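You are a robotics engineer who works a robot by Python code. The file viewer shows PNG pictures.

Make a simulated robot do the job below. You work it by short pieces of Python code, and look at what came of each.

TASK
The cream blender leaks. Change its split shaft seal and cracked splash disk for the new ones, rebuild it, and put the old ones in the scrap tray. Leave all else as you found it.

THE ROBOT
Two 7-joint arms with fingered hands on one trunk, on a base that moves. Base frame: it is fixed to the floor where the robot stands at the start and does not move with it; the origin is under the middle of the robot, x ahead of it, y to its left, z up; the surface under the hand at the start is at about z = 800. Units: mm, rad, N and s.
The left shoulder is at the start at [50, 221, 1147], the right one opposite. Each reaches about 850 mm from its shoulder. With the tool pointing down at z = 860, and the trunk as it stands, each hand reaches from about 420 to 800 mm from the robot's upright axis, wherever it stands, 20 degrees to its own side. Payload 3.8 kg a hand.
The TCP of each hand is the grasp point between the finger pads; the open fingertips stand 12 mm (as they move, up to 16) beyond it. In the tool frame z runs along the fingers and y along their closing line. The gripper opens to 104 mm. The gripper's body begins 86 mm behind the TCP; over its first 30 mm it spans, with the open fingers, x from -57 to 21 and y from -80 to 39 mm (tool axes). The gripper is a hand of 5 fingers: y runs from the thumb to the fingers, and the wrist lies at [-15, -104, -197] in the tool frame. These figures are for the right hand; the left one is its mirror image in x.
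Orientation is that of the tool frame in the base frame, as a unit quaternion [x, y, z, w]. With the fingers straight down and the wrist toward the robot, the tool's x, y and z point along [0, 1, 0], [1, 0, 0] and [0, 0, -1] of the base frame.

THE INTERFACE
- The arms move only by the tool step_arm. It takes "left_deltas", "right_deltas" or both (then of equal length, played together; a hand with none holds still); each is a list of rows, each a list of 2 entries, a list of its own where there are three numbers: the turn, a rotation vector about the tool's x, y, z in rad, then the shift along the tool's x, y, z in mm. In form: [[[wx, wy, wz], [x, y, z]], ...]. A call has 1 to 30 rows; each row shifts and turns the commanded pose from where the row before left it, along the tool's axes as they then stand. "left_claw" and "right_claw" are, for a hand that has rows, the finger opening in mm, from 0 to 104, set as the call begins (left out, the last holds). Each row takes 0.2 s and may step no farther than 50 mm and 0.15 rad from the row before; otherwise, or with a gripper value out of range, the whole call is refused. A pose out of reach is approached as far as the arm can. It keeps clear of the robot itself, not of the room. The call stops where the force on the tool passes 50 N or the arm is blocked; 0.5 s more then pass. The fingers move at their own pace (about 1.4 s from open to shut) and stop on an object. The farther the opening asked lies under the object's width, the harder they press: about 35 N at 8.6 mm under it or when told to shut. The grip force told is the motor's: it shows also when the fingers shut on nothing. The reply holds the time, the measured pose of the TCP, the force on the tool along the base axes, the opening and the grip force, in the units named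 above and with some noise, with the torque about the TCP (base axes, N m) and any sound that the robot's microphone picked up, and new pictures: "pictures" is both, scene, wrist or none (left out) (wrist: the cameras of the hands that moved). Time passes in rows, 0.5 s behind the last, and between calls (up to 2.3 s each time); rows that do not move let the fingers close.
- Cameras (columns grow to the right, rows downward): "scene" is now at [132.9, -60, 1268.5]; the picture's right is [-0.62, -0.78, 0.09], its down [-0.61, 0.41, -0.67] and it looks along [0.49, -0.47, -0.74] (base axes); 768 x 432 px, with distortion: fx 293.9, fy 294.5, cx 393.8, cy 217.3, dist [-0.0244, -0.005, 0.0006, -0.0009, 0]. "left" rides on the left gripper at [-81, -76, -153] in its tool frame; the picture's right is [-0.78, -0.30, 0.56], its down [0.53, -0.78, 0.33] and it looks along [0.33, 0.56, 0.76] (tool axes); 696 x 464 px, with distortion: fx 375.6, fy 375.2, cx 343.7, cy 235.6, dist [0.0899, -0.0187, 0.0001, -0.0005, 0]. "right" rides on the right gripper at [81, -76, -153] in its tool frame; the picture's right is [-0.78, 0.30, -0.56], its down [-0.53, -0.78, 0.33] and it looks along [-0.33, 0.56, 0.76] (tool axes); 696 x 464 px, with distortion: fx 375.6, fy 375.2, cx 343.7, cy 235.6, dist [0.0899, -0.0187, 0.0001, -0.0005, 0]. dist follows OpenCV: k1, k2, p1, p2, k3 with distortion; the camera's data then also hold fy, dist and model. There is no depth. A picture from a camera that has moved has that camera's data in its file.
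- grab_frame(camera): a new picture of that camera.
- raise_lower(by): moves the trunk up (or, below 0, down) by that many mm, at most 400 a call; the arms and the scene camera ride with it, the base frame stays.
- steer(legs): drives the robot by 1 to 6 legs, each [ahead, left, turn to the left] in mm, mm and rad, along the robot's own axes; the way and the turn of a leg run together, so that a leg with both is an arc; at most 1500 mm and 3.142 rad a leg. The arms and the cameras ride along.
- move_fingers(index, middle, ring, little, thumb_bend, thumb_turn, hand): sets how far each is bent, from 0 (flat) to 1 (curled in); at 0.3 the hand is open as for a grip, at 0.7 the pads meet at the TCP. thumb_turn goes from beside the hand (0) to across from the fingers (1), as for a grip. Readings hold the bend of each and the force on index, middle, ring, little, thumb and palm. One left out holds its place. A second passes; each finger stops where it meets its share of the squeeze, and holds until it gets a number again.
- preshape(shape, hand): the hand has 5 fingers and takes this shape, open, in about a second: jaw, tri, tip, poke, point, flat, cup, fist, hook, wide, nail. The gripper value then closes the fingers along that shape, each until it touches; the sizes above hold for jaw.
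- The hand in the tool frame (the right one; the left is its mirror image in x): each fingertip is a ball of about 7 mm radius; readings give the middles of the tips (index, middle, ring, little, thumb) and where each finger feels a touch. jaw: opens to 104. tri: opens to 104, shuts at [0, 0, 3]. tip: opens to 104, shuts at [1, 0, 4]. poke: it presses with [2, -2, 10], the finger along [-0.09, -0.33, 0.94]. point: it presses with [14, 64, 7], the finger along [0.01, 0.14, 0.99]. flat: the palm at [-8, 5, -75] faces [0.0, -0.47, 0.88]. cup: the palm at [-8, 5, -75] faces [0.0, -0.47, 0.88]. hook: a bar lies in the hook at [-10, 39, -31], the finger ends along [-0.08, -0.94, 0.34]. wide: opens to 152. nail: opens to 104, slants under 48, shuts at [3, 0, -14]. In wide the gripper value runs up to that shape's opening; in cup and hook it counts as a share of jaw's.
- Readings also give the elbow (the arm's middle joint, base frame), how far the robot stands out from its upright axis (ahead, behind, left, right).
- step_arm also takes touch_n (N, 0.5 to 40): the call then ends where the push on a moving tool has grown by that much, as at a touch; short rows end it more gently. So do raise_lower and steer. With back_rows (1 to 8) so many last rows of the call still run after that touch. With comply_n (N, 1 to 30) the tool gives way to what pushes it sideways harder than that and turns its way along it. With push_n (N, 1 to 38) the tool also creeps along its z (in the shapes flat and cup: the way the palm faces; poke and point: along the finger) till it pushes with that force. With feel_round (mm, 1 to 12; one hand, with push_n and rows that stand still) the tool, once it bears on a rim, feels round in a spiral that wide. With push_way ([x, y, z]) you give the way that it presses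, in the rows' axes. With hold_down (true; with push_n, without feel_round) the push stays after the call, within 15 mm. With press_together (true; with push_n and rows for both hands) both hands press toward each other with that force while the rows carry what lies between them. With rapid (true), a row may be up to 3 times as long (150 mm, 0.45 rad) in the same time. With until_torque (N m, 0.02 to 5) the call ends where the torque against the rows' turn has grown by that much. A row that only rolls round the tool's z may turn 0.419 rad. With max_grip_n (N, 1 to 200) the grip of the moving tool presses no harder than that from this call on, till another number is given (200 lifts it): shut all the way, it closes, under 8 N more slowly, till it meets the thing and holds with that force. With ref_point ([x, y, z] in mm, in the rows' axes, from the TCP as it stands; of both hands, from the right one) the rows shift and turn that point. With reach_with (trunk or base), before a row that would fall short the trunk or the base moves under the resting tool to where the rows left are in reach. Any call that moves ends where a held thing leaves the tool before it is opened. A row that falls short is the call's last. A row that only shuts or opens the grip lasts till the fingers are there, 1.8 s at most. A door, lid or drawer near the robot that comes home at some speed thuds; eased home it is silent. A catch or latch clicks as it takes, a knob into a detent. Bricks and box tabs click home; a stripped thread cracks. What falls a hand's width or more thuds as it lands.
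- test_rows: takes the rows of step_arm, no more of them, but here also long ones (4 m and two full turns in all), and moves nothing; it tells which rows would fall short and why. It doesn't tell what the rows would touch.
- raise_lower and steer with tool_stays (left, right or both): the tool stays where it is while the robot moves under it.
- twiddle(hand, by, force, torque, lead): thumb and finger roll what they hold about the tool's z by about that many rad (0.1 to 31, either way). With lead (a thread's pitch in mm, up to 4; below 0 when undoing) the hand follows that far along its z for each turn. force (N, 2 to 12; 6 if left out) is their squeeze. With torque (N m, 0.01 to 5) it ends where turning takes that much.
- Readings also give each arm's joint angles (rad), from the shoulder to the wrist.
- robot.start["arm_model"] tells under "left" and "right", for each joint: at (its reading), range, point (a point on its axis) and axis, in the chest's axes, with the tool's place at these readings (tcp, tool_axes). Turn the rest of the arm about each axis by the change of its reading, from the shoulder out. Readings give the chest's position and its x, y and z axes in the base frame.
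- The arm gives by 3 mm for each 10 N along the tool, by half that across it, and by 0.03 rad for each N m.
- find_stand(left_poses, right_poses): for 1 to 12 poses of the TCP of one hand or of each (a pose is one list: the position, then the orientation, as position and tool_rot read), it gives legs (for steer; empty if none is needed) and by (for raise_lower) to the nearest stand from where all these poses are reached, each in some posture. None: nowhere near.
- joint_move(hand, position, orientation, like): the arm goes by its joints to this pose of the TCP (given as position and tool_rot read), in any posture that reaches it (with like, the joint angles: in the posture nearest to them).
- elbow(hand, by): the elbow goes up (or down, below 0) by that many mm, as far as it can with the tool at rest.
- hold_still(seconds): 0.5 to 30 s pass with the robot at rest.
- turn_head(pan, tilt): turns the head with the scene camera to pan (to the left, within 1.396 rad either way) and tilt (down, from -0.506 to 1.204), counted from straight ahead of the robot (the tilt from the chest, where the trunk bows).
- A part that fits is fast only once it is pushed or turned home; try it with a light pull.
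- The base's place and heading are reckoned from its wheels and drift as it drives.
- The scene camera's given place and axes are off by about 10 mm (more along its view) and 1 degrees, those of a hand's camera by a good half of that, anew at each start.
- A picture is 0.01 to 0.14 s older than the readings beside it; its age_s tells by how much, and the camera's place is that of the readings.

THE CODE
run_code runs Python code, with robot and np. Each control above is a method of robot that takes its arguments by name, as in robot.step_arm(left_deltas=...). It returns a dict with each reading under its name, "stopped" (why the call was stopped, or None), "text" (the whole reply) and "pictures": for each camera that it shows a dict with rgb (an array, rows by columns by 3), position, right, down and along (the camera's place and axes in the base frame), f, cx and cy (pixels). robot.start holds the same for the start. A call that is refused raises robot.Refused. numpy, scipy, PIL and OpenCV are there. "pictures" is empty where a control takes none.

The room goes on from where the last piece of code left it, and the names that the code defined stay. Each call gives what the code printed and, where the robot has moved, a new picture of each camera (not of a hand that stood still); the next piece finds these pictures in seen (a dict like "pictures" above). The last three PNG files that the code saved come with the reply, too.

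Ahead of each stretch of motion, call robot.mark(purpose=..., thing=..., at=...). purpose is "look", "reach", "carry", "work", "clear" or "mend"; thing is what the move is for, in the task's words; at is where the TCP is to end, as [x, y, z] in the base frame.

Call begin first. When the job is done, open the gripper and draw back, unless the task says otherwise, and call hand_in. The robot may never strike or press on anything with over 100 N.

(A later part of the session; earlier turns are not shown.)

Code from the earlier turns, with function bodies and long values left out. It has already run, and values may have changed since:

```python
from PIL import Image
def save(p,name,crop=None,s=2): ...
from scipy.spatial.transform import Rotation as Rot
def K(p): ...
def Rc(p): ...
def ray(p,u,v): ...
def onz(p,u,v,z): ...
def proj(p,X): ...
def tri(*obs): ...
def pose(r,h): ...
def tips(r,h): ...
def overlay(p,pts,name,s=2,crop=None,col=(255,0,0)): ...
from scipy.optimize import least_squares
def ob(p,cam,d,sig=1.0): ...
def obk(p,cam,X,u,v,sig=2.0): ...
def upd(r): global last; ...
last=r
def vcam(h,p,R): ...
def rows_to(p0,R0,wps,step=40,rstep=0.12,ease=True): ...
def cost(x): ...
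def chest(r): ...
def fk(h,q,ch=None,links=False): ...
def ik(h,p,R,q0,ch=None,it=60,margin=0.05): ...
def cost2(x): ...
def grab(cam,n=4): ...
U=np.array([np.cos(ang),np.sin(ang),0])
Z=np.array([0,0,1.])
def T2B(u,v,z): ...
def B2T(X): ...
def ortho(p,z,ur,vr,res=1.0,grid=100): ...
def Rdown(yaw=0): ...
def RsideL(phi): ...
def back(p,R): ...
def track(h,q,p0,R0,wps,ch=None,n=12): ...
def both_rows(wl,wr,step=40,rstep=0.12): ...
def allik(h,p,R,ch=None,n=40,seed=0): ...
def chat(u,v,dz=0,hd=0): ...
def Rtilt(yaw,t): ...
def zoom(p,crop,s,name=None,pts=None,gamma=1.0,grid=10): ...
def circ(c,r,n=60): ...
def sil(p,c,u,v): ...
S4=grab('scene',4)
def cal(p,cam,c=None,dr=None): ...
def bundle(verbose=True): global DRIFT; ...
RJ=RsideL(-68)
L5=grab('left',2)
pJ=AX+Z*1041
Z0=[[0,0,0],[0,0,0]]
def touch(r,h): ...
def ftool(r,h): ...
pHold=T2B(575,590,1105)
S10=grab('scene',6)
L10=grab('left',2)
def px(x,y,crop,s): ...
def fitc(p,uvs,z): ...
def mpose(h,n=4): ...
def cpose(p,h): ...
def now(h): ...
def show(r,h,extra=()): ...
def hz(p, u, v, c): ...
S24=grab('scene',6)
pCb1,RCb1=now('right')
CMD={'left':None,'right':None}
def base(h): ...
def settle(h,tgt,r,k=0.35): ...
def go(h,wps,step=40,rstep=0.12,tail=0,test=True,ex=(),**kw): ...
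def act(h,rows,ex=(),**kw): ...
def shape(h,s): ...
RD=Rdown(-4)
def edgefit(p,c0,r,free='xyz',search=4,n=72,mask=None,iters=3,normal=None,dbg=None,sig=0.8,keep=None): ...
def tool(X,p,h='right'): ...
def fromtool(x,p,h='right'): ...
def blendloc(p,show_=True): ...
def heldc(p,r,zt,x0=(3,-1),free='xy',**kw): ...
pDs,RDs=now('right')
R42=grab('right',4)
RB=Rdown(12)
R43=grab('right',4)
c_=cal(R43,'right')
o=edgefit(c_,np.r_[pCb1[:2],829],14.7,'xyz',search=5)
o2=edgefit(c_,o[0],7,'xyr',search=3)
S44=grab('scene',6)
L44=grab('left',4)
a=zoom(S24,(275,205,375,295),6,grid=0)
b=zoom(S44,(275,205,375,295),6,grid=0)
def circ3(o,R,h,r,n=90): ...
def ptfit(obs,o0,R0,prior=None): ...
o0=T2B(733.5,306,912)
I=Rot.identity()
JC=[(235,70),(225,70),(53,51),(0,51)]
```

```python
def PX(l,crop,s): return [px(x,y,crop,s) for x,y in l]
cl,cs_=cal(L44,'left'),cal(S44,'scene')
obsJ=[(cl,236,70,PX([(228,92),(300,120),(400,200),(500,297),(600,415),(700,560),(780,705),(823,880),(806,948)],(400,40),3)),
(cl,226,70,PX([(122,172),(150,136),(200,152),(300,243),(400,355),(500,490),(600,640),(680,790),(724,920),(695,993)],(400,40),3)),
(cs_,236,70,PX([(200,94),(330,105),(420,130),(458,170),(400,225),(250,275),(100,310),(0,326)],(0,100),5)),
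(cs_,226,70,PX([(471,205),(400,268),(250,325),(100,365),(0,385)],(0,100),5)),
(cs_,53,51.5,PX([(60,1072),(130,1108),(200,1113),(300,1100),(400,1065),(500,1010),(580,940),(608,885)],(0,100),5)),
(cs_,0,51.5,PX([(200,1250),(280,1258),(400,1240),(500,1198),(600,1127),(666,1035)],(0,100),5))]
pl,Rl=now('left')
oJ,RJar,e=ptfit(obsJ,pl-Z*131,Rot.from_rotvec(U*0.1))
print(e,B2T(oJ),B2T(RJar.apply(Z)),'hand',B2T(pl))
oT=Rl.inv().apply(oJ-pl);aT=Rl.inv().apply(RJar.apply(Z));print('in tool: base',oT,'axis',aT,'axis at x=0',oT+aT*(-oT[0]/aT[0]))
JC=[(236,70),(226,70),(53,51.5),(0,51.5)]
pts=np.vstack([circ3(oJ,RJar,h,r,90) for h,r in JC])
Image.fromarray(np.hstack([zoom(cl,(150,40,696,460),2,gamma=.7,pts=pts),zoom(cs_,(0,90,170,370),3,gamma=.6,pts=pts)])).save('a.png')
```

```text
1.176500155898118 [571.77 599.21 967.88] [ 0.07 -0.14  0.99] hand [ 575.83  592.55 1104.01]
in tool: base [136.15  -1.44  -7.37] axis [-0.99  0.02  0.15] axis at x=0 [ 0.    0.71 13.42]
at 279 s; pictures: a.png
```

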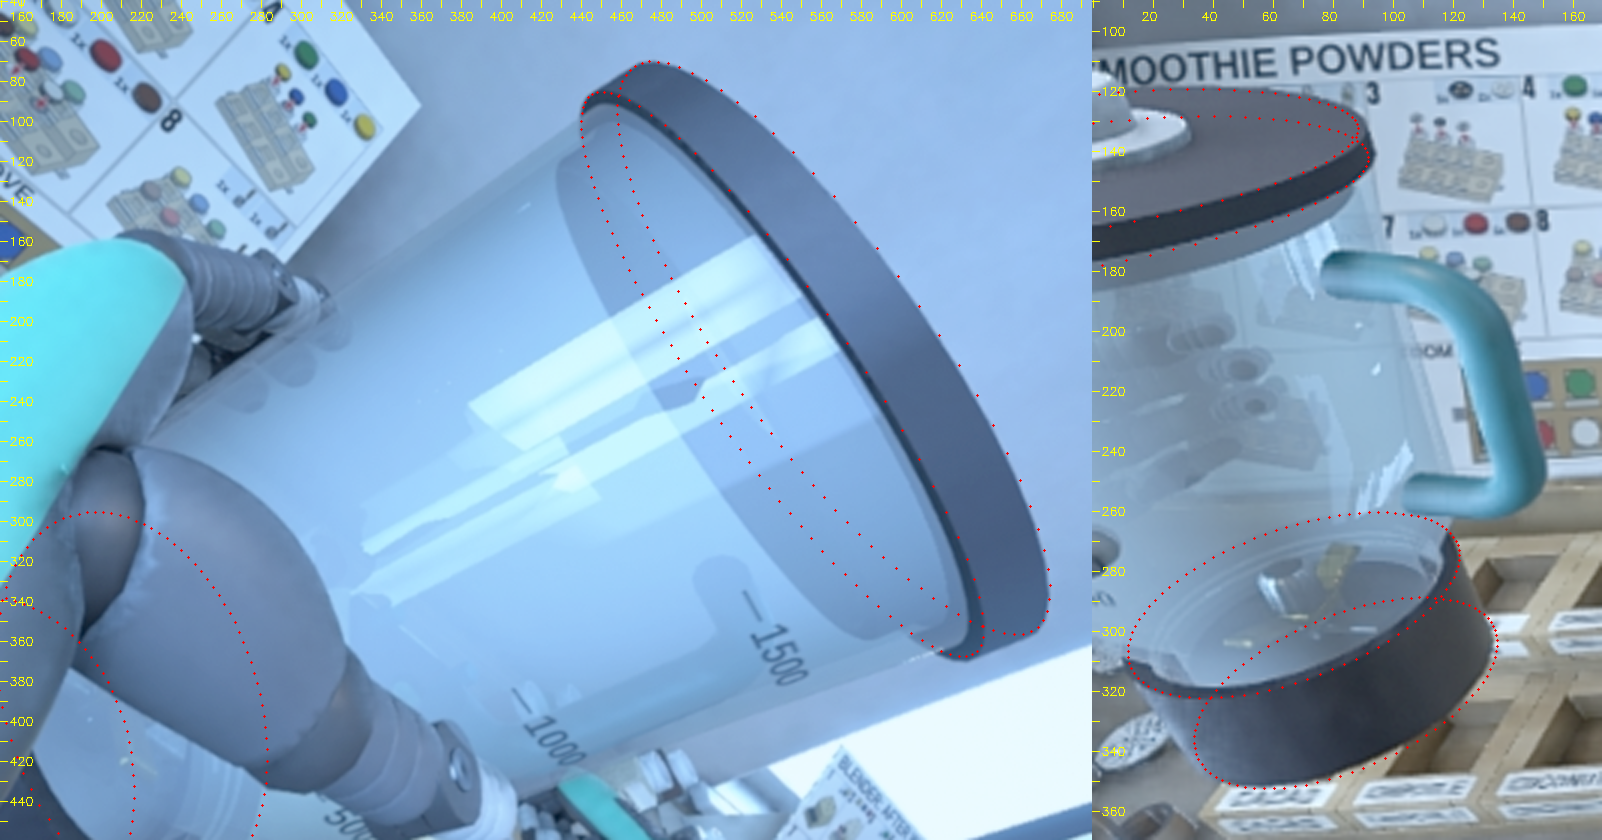

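```python
def go(h,wps,step=40,rstep=0.12,tail=0,test=True,ex=(),**kw):
    p,R=base(h)
    rows=rows_to(p,R,wps,step,rstep)+[Z0]*tail
    assert len(rows)<=30,len(rows)
    if 'claw' in kw: kw[h+'_claw']=kw.pop('claw')
    if test:
        t=robot.test_rows(**{h+'_deltas':rows})
        if 'would fall short' in t['text']: print(t['text']); raise RuntimeError('short')
    r=upd(robot.step_arm(**{h+'_deltas':rows},**kw)); show(r,h,ex)
    settle(h,None if any(k in kw for k in ('push_n','comply_n','feel_round')) else (np.array(wps[-1][0],float),wps[-1][1]),r)
    if r['stopped'] and not any(k in kw for k in ('touch_n','until_torque','feel_round')): raise RuntimeError('unexpected stop')
    return r
def handfor(oT,aT,R,o_des):
    a=R.apply(aT);rv=np.cross(a,Z);R2=Rot.from_rotvec(rv/np.linalg.norm(rv)*np.arcsin(np.linalg.norm(rv)))*R
    return o_des-R2.apply(oT),R2
PADC=T2B(733.5,306.2,912)
pH,RH=handfor(oT,aT,Rl,PADC+Z*36)
robot.mark(purpose='mend',thing='blender jar with collar',at=list(pH-Z*36))
CMD['left']=None
r=go('left',[(pH+Z*22+T2B(-25,45,0),RH),(pH+Z*14,RH),(pH,RH)],step=32,ex=['finger forces','bend'])
S45=grab('scene',4);L45=grab('left',3)
pl,Rl=now('left');o_=pl+Rl.apply(oT);a_=Rl.apply(aT);Rj=Rot.from_rotvec(np.cross(Z,a_));print(B2T(o_),B2T(a_))
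pts=np.vstack([circ3(o_,Rj,h,r,60) for h,r in JC])
zoom(cal(L45,'left'),(400,40,696,400),3,'a.png',gamma=.7,pts=pts);zoom(cal(S45,'scene'),(240,70,400,290),6,'b.png',gamma=.6,pts=pts);
```

```text
t 282.1 stopped: None | T [ 726.9  316.3 1083.8] F [-0.9  0.9 -7.9] M [ 0.13  0.09 -0.02] w 100.9 g 30.1 finger forces=[16.7, 9.8, 5.5, 3.8, 35.2, 0.0] bend=[0.28, 0.28, 0.28, 0.29, 0.35, 0.99]
[732.21 304.26 948.06] [ 0. -0.  1.]
at 282 s; pictures: scene, left, a.png, b.png
```

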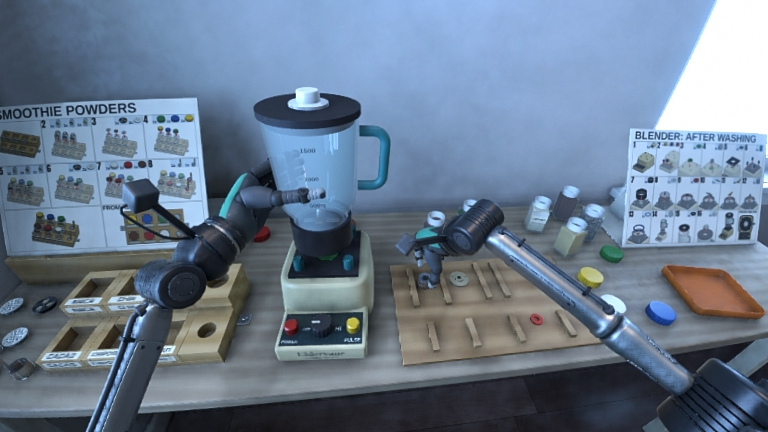

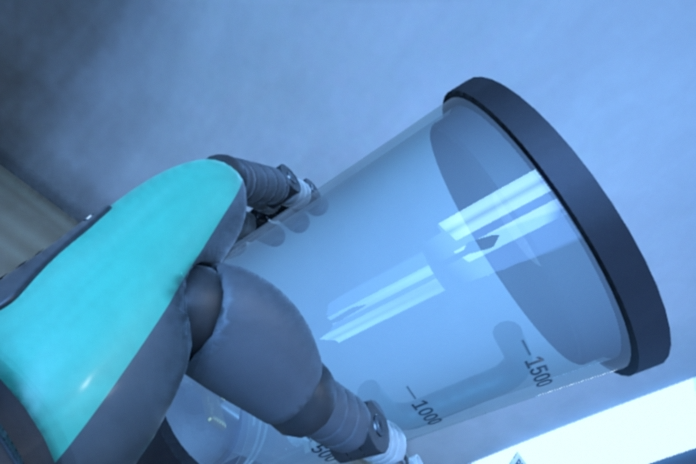

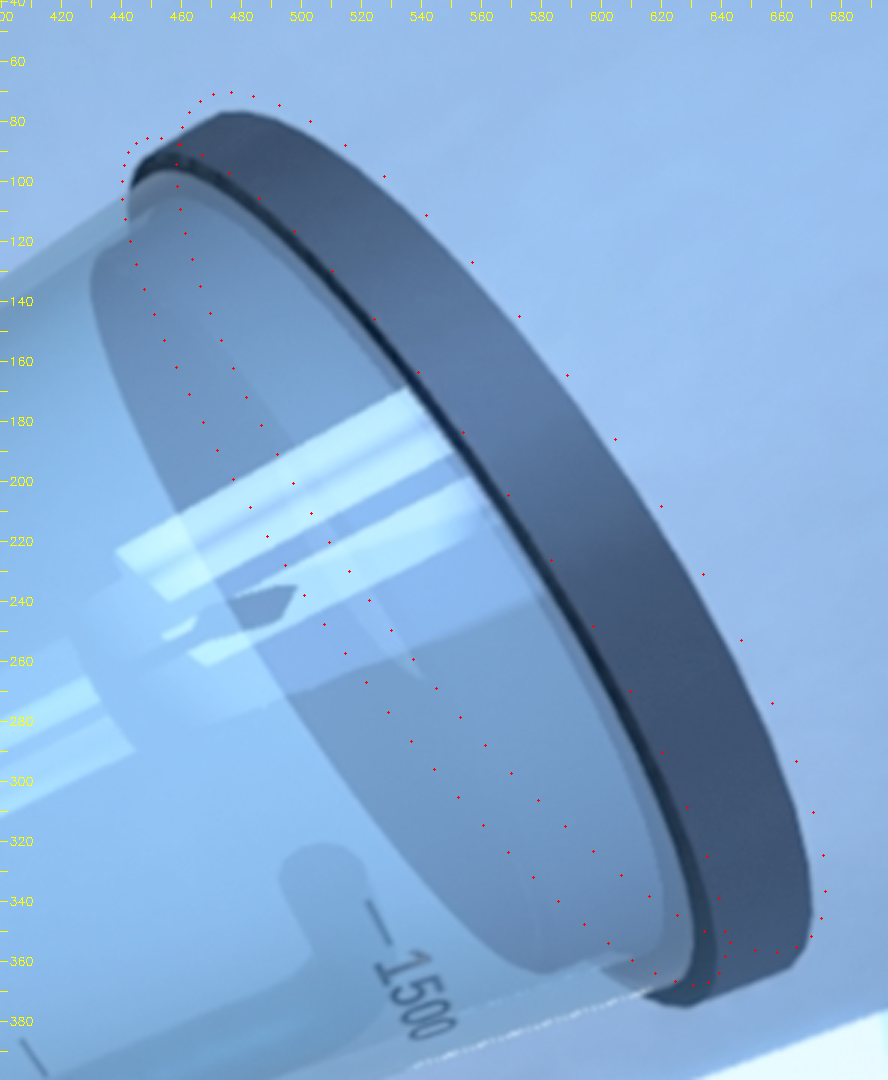

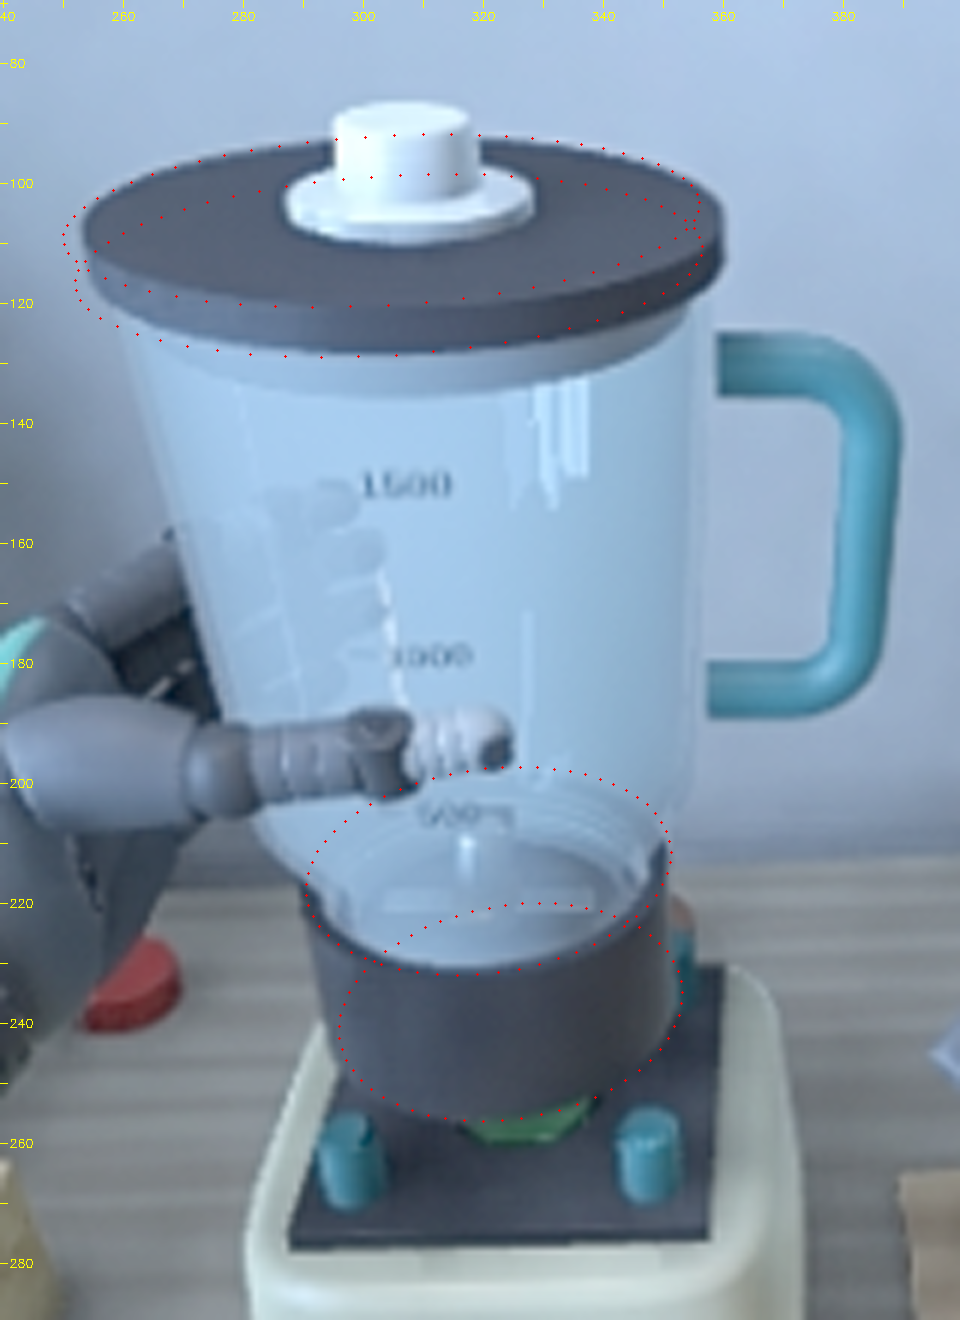

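```python
cl,cs_=cal(L45,'left'),cal(S45,'scene')
obsJ=[(cl,236,70,PX([(235,110),(300,133),(400,215),(500,315),(600,440),(700,590),(780,750),(812,910),(790,965)],(400,40),3)),
(cl,226,70,PX([(130,185),(160,153),(210,170),(300,253),(400,370),(500,505),(600,660),(680,820),(716,940),(685,1008)],(400,40),3)),
(cs_,236,70,PX([(83,235),(200,158),(520,140),(680,175),(724,215),(600,270),(400,303),(200,295)],(240,70),6)),
(cs_,226,70,PX([(100,300),(250,348),(400,352),(600,322),(722,265)],(240,70),6)),
(cs_,53,51.5,PX([(303,895),(370,957),(460,974),(560,958),(640,912),(667,860)],(240,70),6)),
(cs_,0,51.5,PX([(335,1065),(390,1105),(470,1120),(560,1105),(640,1060),(674,1005)],(240,70),6))]
oJ,RJar,e=ptfit(obsJ,o_,I);print(e,B2T(oJ),B2T(RJar.apply(Z)))
# the same fit on the first picture, where the unit stood on the pad
cs0_=cal(S4,'scene');cl0_=cal(L5,'left')
obs0=[(cs0_,236,70,PX([(36,215),(150,118),(450,92),(600,130),(647,178),(500,268),(300,303),(120,283)],(250,100),6)),
(cs0_,226,70,PX([(55,280),(200,335),(350,338),(520,310),(645,225)],(250,100),6)),
(cs0_,53,51.5,PX([(265,820),(330,878),(420,892),(520,872),(590,828),(618,770)],(250,100),6)),
(cs0_,0,51.5,PX([(340,1003),(420,1024),(500,1015)],(250,100),6)),
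(cl0_,236,70,PX([(1003,256),(1060,290),(1150,390),(1250,510),(1340,640)],(0,0),2)),(cl0_,226,70,PX([(962,285),(1050,375),(1150,500),(1250,625),(1337,763)],(0,0),2))]
o00,R00,e=ptfit(obs0,PADC,I);print(e,B2T(o00),B2T(R00.apply(Z)))
```

```text
0.8577396660156846 [733.06 305.29 947.23] [ 0.   -0.02  1.  ]
0.9669810808174162 [736.04 304.47 911.6 ] [-0.01  0.01  1.  ]
at 282 s; pictures: none, as the robot has not moved
```

```python
pl,Rl=now('left');oT=Rl.inv().apply(oJ-pl);aT=Rl.inv().apply(RJar.apply(Z)+T2B(0.004,-0.012,0));aT/=np.linalg.norm(aT)
pH,RH=handfor(oT,aT,Rl,T2B(735.2,304.8,911.6))
CMD['left']=None
r=go('left',[(pH+Z*29,RH),(pH-Z*6,RH)],step=4.5,touch_n=6.5,ex=['finger forces'])
S46=grab('scene',4)
a=zoom(S4,(250,100,400,290),5,grid=0);b=zoom(S46,(250,100,400,290),5,grid=0)
Image.fromarray(np.hstack([b,np.stack([a.mean(2),b.mean(2),b.mean(2)],2).astype(np.uint8)])).save('a.png');print(B2T(pH))
```

```text
t 283.9 stopped: stopped in row 7 (left hand): the force on the tool changed by as much as was asked; the commanded pose now lies on the row's line, as far along as the tool got | T [ 729.4  320.7 1068. ] F [ 0.2 -0.1 -8. ] M [ 0.16  0.09 -0.01] w 100.9 g 30.5 finger forces=[17.3, 9.0, 6.5, 6.6, 38.2, 0.1]
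[ 728.52  319.97 1047.72]
at 284 s; pictures: scene, left, a.png
```

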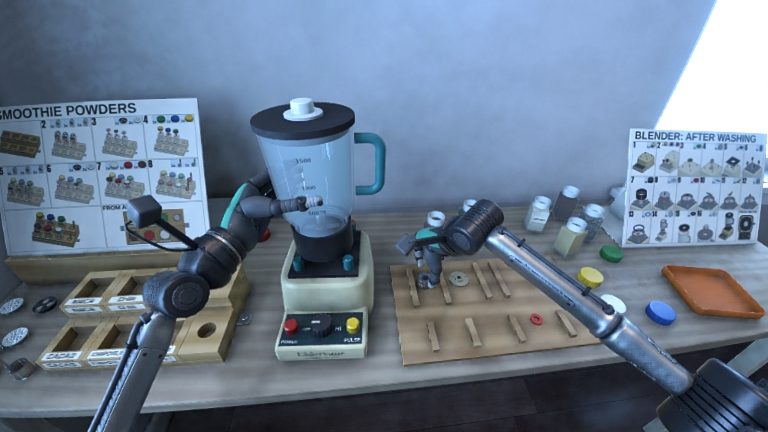

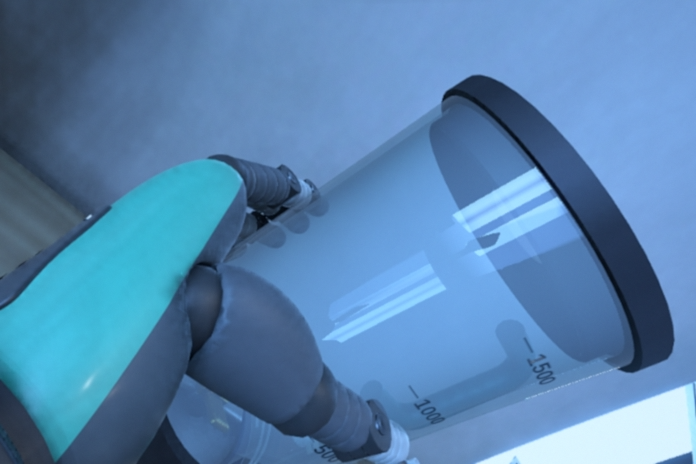

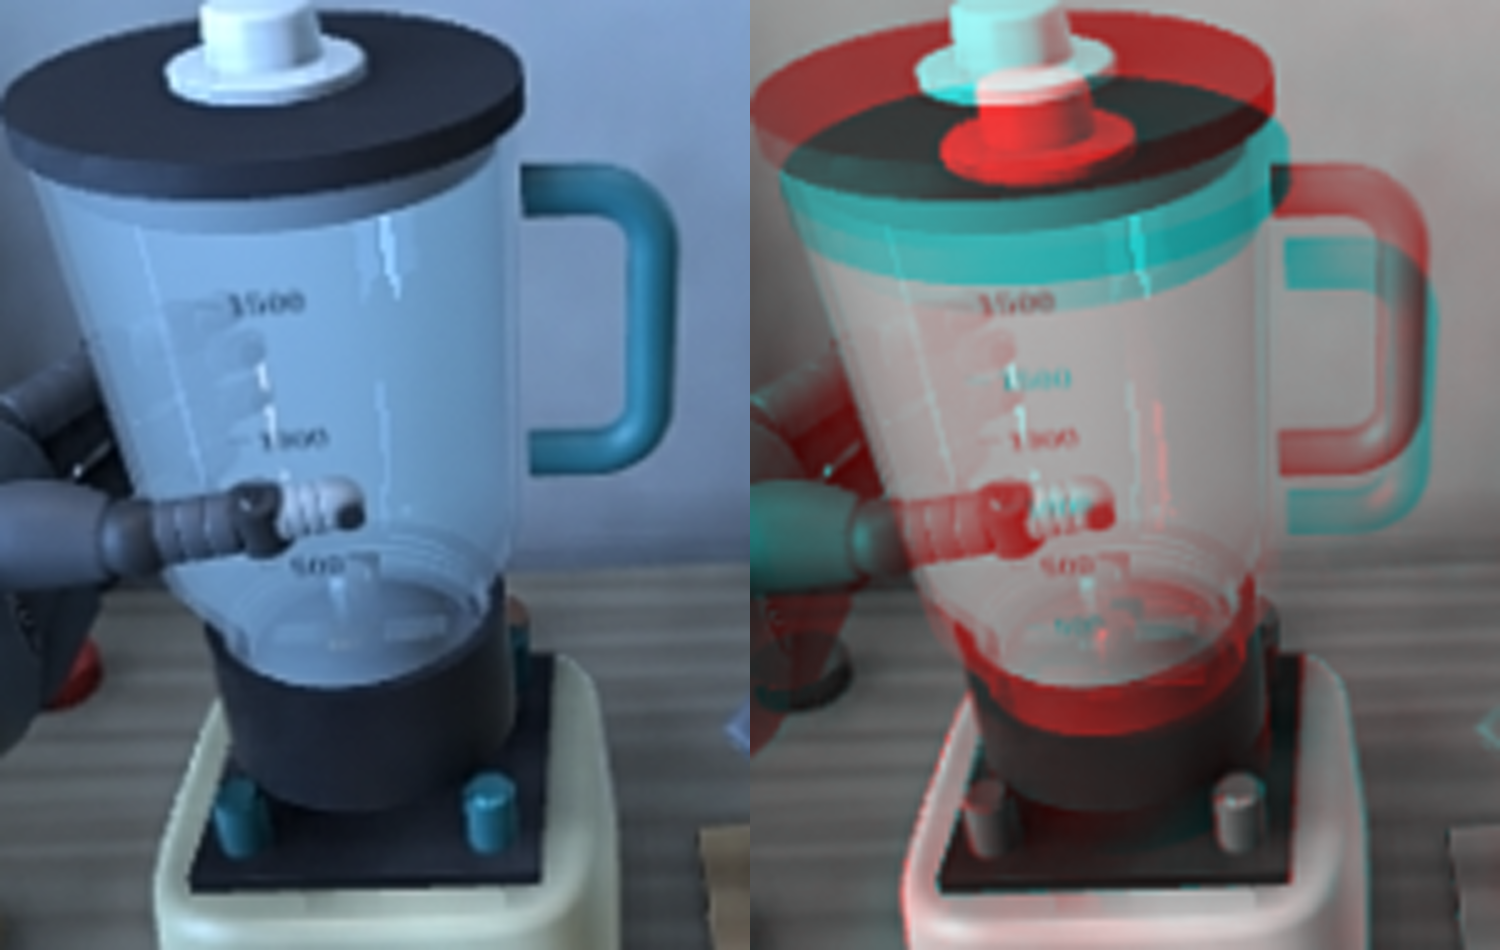

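```python
pl,Rl=now('left');d=T2B(-2.6,0.8,0)
r=go('left',[(pl+d+Z*1.0,Rl),(pl+d-Z*27,Rl)],step=3.5,touch_n=6.5,ex=['finger forces'])
S46=grab('scene',4)
a=zoom(S4,(250,100,400,290),5,grid=0);b=zoom(S46,(250,100,400,290),5,grid=0)
Image.fromarray(np.hstack([b,np.stack([a.mean(2),b.mean(2),b.mean(2)],2).astype(np.uint8)])).save('a.png')
```

```text
t 286.5 stopped: stopped in row 9 (left hand): the force on the tool changed by as much as was asked; the commanded pose now lies on the row's line, as far along as the tool got | T [ 728.   320.8 1048. ] F [-0.2 -0.5 -4. ] M [ 0.19 -0.05  0.02] w 101.1 g 29.9 finger forces=[17.7, 9.4, 6.9, 5.8, 39.1, 0.0]
at 286 s; pictures: scene, left, a.png
```

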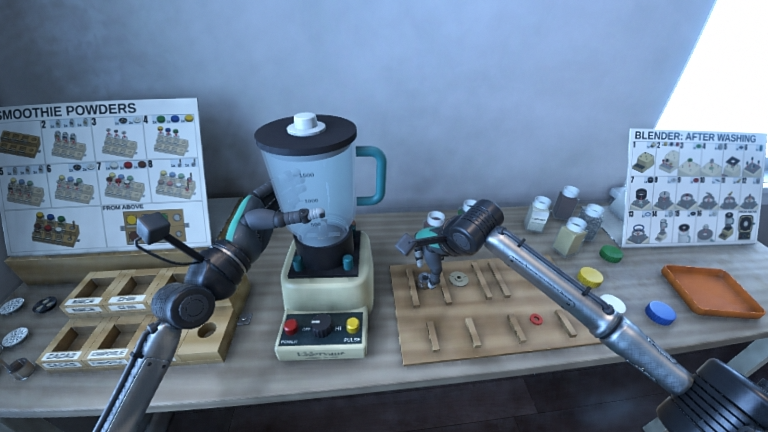

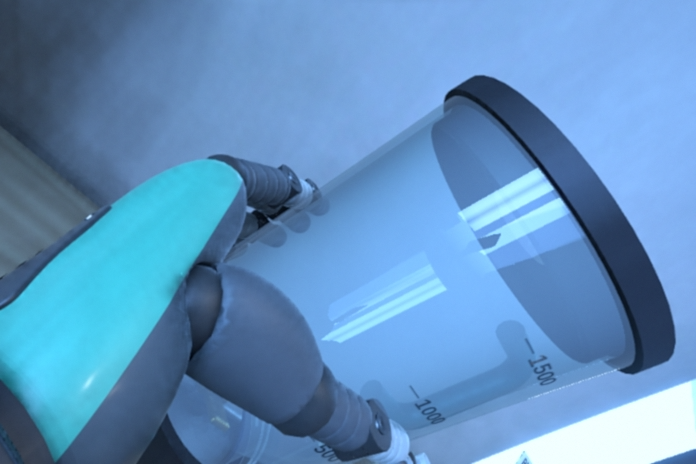

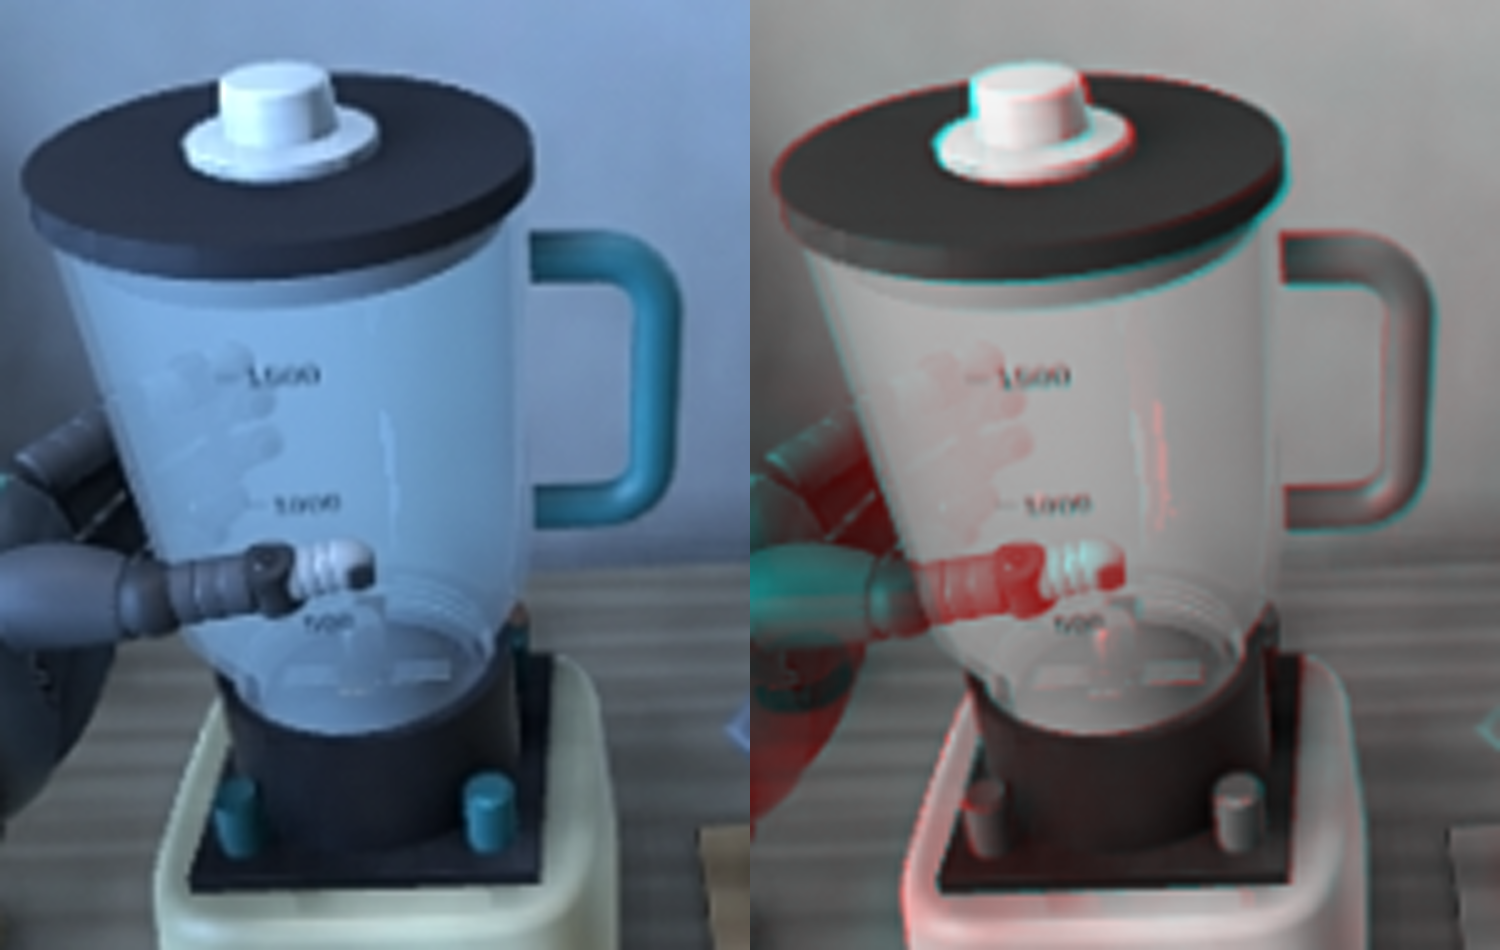

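```python
r=act('left',[[[0,0,0],[0.8,0,0]],Z0,Z0,Z0],claw=152,ex=['finger forces','fingertips','bend'])
S47=grab('scene',6);L47=grab('left',3)
a=zoom(S4,(250,100,400,290),5,grid=0);b=zoom(S47,(250,100,400,290),5,grid=0)
Image.fromarray(np.hstack([b,np.stack([a.mean(2),b.mean(2),b.mean(2)],2).astype(np.uint8)])).save('a.png')
zoom(S44,(0,250,140,340),10,'b.png',gamma=.6);
```

```text
t 289.4 stopped: None | T [ 727.1  321.  1046.9] F [0.  0.2 0.3] M [-0.01 -0.03  0.03] w 152.0 g 0.2 finger forces=[0.0, 0.0, 0.1, 0.0, 0.0, 0.0] fingertips=[[-6.1, 82.3, -13.9], [12.5, 82.8, -12.4], [27.9, 84.2, -16.7], [44.8, 76.0, -36.0], [0.0, -83.6, -15.1]] bend=[0.14, 0.16, 0.13, 0.0, 0.0, 1.0]
at 289 s; pictures: scene, left, a.png, b.png
```

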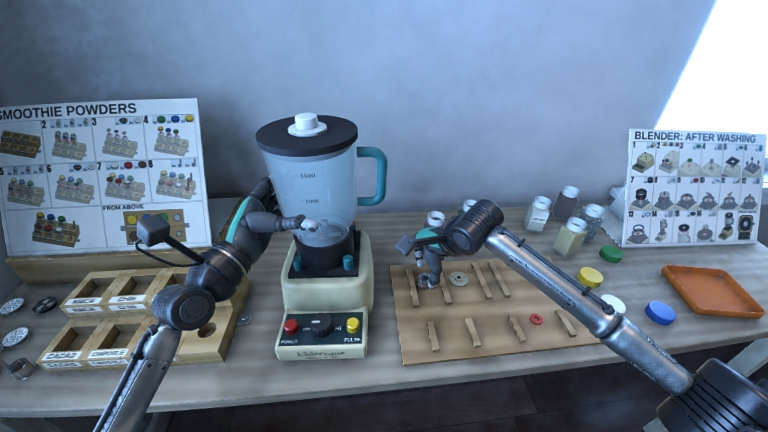

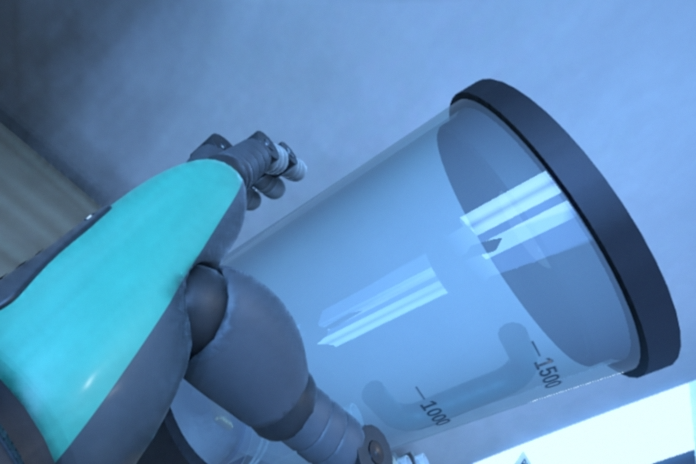

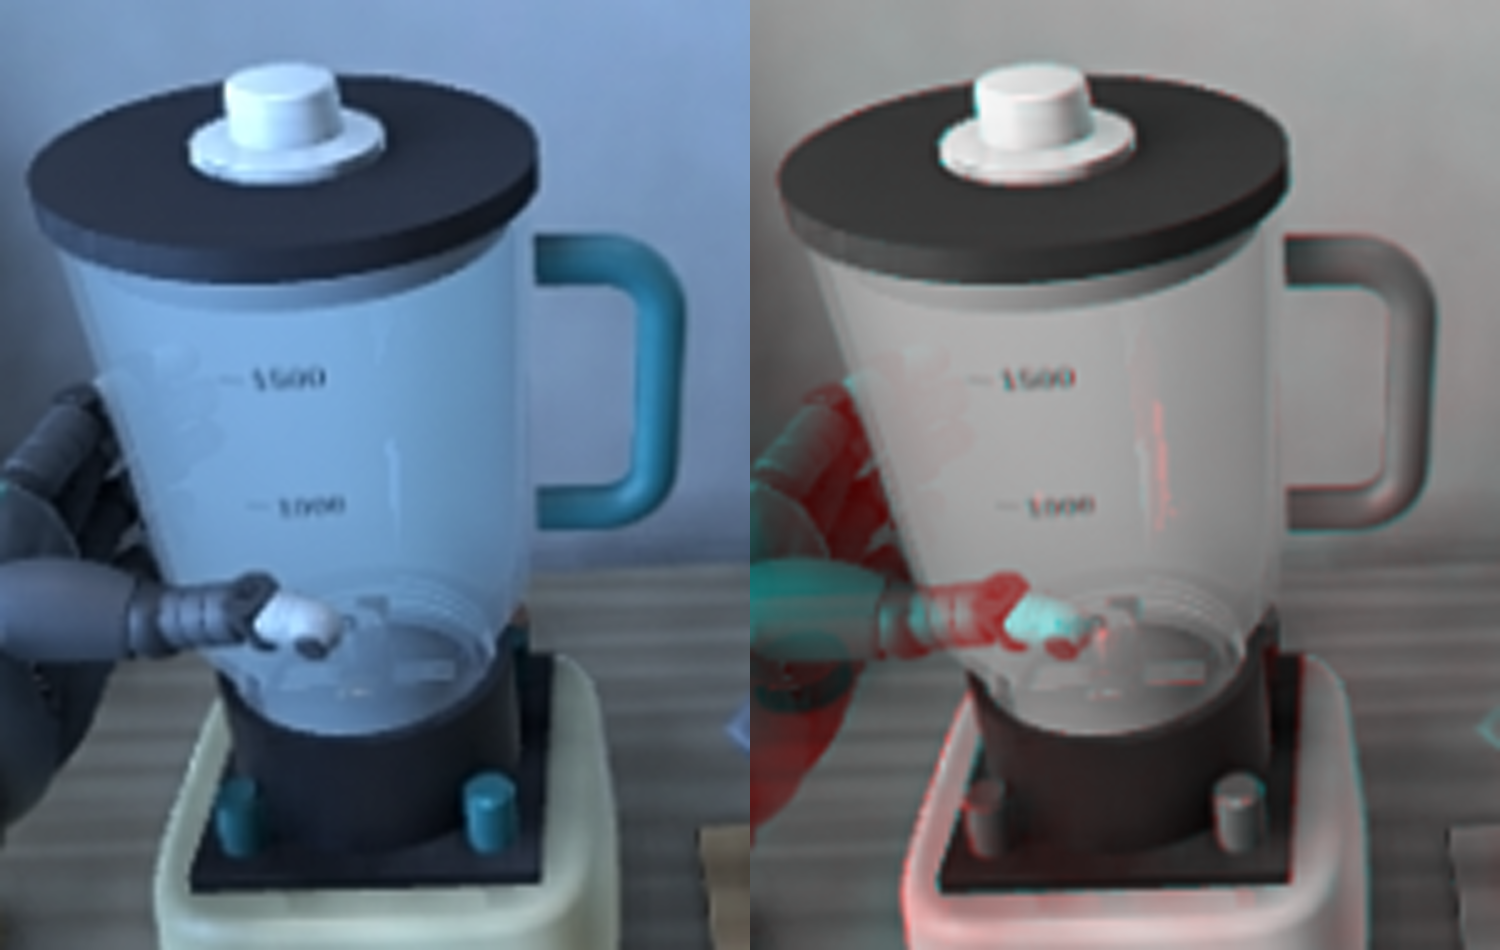

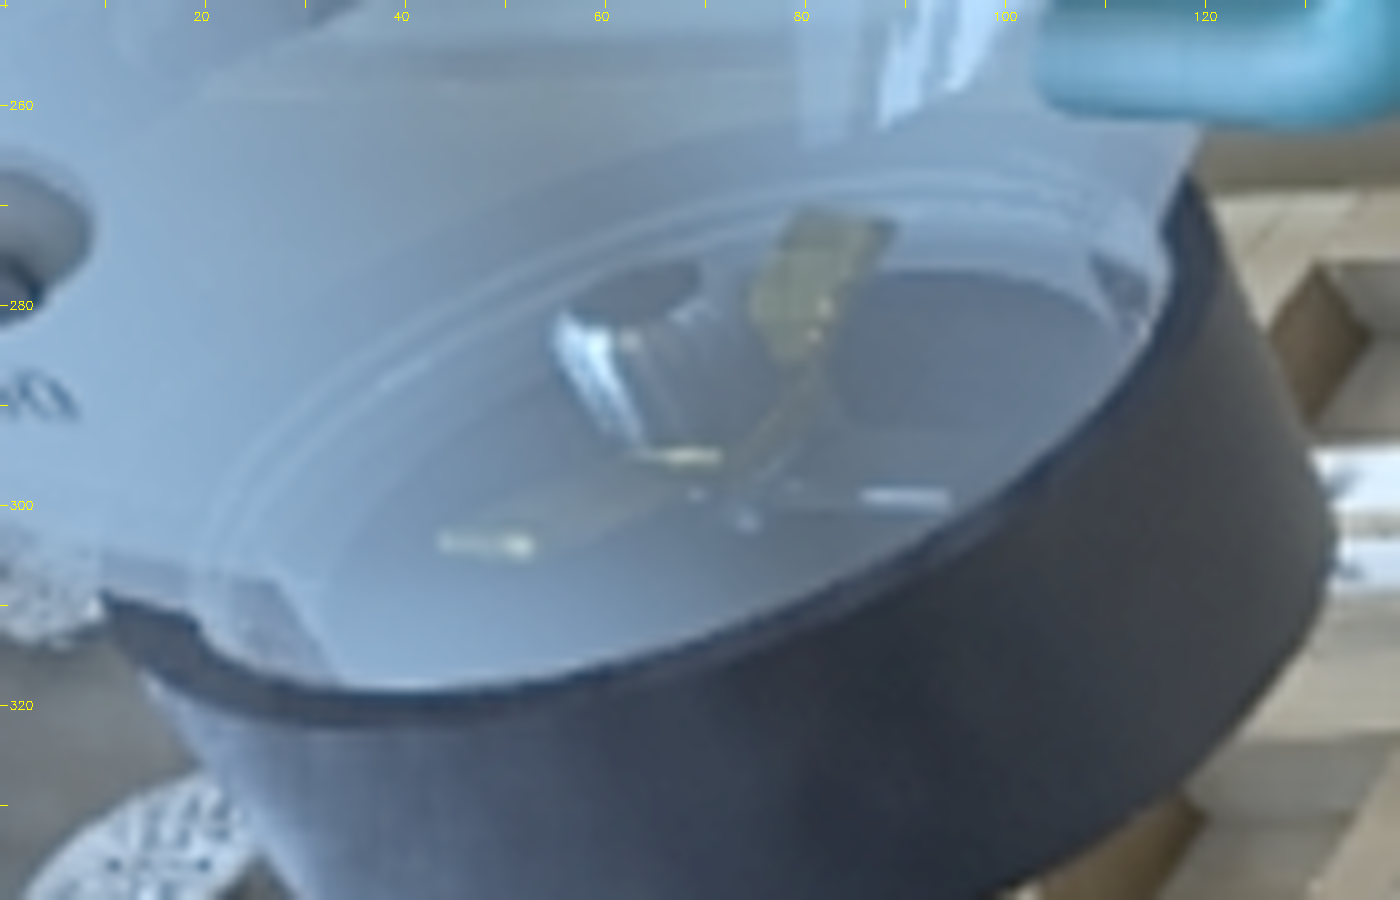

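```python
robot.mark(purpose='reach',thing='drive coupling',at=list(pCb1))
p,R=now('right');tg=p+R.apply([0.9,-1.7,0]);CMD['right']=None
r=go('right',[(np.r_[tg[:2],825.5],RB)],step=6,touch_n=3,tail=1)
r=act('right',[Z0]*3,claw=10,max_grip_n=11,ex=['finger forces']);print(touch(r,'right'))
pCg,RCg=now('right')
robot.mark(purpose='carry',thing='drive coupling',at=list(T2B(722,100,900)))
r=go('right',[(pCg+Z*25,RB),(T2B(715,95,900),Rdown(25))],step=25)
R48=grab('right',4)
robot.mark(purpose='reach',thing='blender jar',at=list(pJ))
AXJ=T2B(734,307,0);pJ=AXJ+Z*1044-RJ.apply([0,-0.5,3.5])
r=go('left',[(pJ-RJ.apply([0,0,3]),RJ),(pJ,RJ)],step=6,rstep=.06,touch_n=3,ex=['finger forces'])
zoom(R48,(290,240,410,360),6,'a.png',gamma=.7);
```

```text
t 291.0 stopped: None | T [723.3 109.6 825.1] F [-0.  -0.1  0. ] M [0.01 0.   0.01] w 47.1 g 0.0 
t 292.7 stopped: None | T [723.2 109.8 825.6] F [0.6 0.5 0.9] M [-0.03 -0.01 -0.03] w 27.6 g 11.1 finger forces=[8.6, 0.0, 0.0, 0.0, 8.7, 0.0]
['right_touch: [[1.2, 13.8, 5.1], -, -, -, [0.2, -14.8, 3.9]]']
t 294.2 stopped: None | T [713.9  92.2 900.7] F [-0.   0.3 -1.3] M [ 0.04 -0.    0.01] w 27.6 g 11.1 
t 295.5 stopped: None | T [ 733.1  311.3 1042.7] F [-0.8  1.4  0.5] M [-0.03 -0.01 -0.1 ] w 152.0 g 0.0 finger forces=[0.0, 0.1, 0.1, 0.1, 1.9, 0.1]
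at 296 s; pictures: scene, right, left, a.png
```

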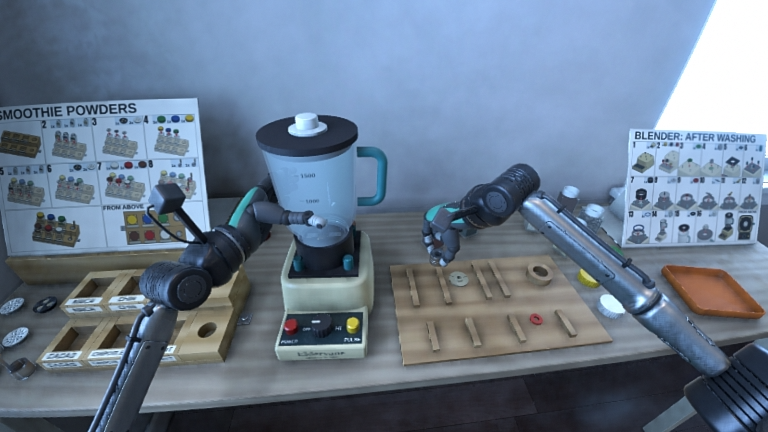

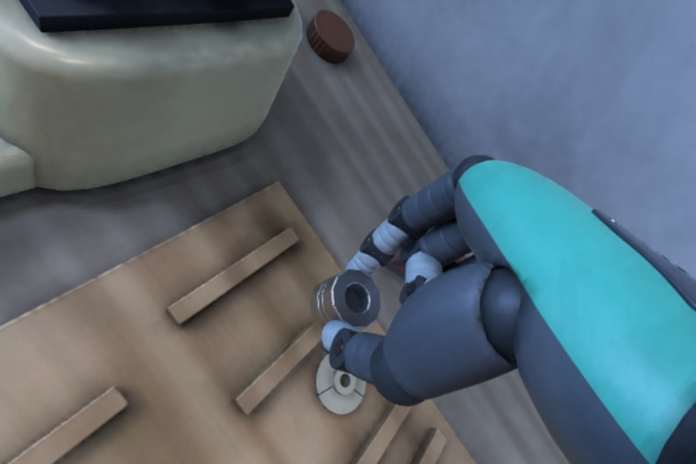

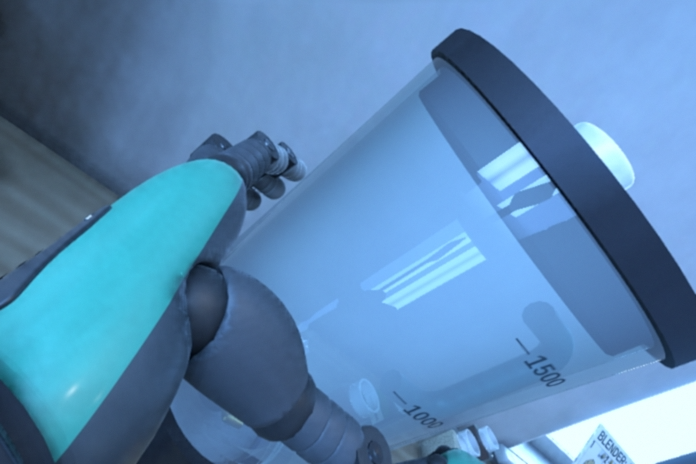

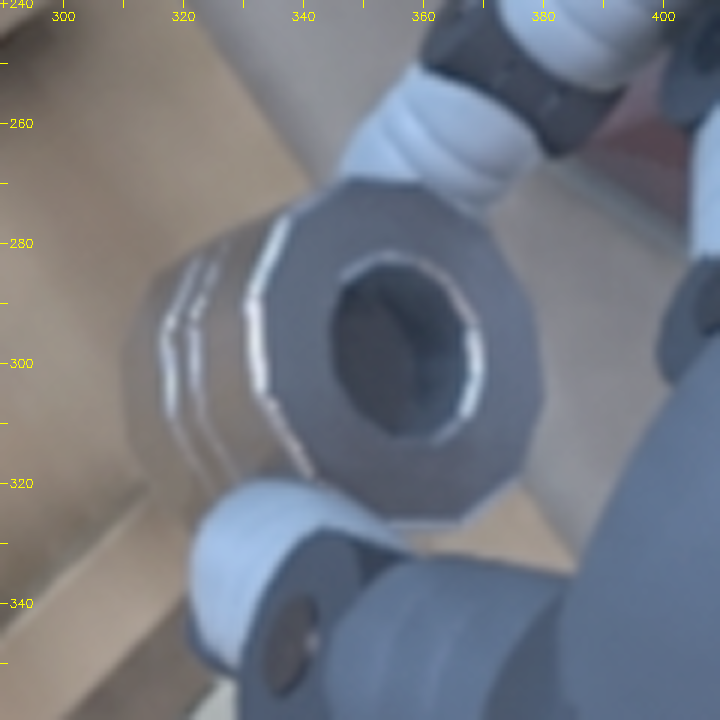

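```python
r=act('left',[Z0]*5,claw=90,max_grip_n=18,ex=['finger forces','fingertips']);print(touch(r,'left'))
pJ1,RJ1=now('left');L49=grab('left',2)
assert 110<r['left_gripper_width']<126
robot.mark(purpose='carry',thing='blender jar with collar',at=list(pHold))
r=go('left',[(pJ1+Z*10,RJ1)],step=5,ex=['finger forces'])
S49=grab('scene',3)
a=zoom(S4,(250,100,400,290),5,grid=0);b=zoom(S49,(250,100,400,290),5,grid=0)
Image.fromarray(np.hstack([b,np.stack([a.mean(2),b.mean(2),b.mean(2)],2).astype(np.uint8)])).save('a.png')
```

```text
t 297.5 stopped: None | T [ 733.6  312.4 1043.7] F [1.3 3.4 1.6] M [ 0.03 -0.09  0.08] w 131.6 g 4.2 finger forces=[6.0, 1.3, 0.6, 0.8, 6.6, 0.0] fingertips=[[-5.8, 65.4, -0.7], [11.4, 63.2, 1.4], [28.4, 62.7, -0.9], [42.9, 57.2, -18.9], [1.0, -84.8, -15.0]]
['left_touch: [[-7.8, 51.9, -22.0], [10.7, 58.2, 2.1], [26.6, 56.1, -2.0], [42.8, 49.0, -21.6], [1.1, -52.2, -32.2]]']
Traceback (most recent call last):
  File "code66", line 4, in <module>
    assert 110<r['left_gripper_width']<126
           ^^^^^^^^^^^^^^^^^^^^^^^^^^^^^^^
AssertionError
at 298 s; pictures: scene, left
```

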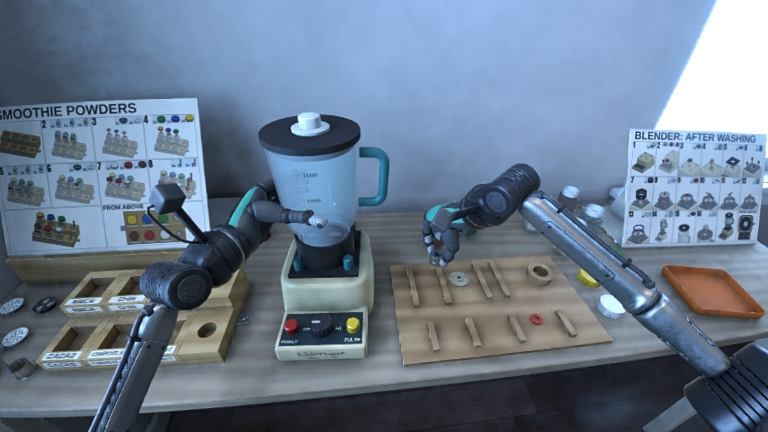

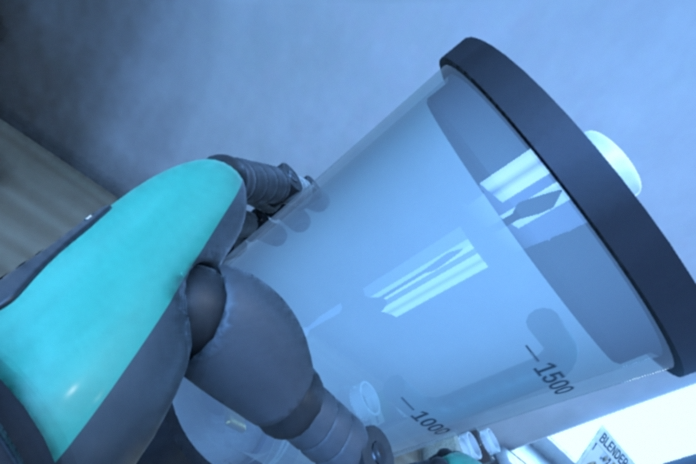

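```python
robot.mark(purpose='mend',thing='blender jar',at=list(pJ))
r=act('left',[[[0,0,0],[0,-2,-1]],[[0,0,0],[0,-2,-0.5]],Z0],claw=150,ex=['finger forces'])
p,R=now('left');print('axis in tool',R.inv().apply(AXJ+Z*p[2]-p))
r=act('left',[Z0]*5,claw=90,max_grip_n=18,ex=['finger forces','fingertips']);print(touch(r,'left'),ftool(r,'left'))
p,R=now('left');print('axis in tool',R.inv().apply(AXJ+Z*p[2]-p))
S49=grab('scene',3)
a=zoom(S4,(250,100,400,290),5,grid=0);b=zoom(S49,(250,100,400,290),5,grid=0)
Image.fromarray(np.hstack([b,np.stack([a.mean(2),b.mean(2),b.mean(2)],2).astype(np.uint8)])).save('a.png')
```

```text
t 298.6 stopped: None | T [ 729.   308.2 1043.6] F [-0.9  0.7  0.3] M [ 0.03 -0.01  0.02] w 150.7 g 0.1 finger forces=[0.0, 0.0, 0.0, 0.0, 0.1, 0.1]
axis in tool [-0.02  4.21  3.03]
t 300.7 stopped: None | T [ 730.7  310.3 1042.9] F [3.  2.9 0.6] M [ 0.03 -0.11 -0.03] w 115.7 g 18.2 finger forces=[12.7, 6.3, 2.5, 1.7, 20.4, 0.0] fingertips=[[-6.5, 64.8, -1.7], [11.0, 64.7, 1.1], [26.9, 63.2, -1.9], [41.7, 56.8, -19.6], [-1.4, -68.2, -1.7]]
['left_touch: [[-6.5, 60.5, -4.1], [10.4, 60.8, 1.2], [26.9, 58.2, -1.1], [43.5, 51.5, -21.2], [-0.9, -62.2, -4.4]]'] (array([-0.6,  3.8, -1.6]), array([ 0.03, -0.02,  0.11]))
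axis in tool [-0.02  1.87  4.29]
at 301 s; pictures: scene, left, a.png
```

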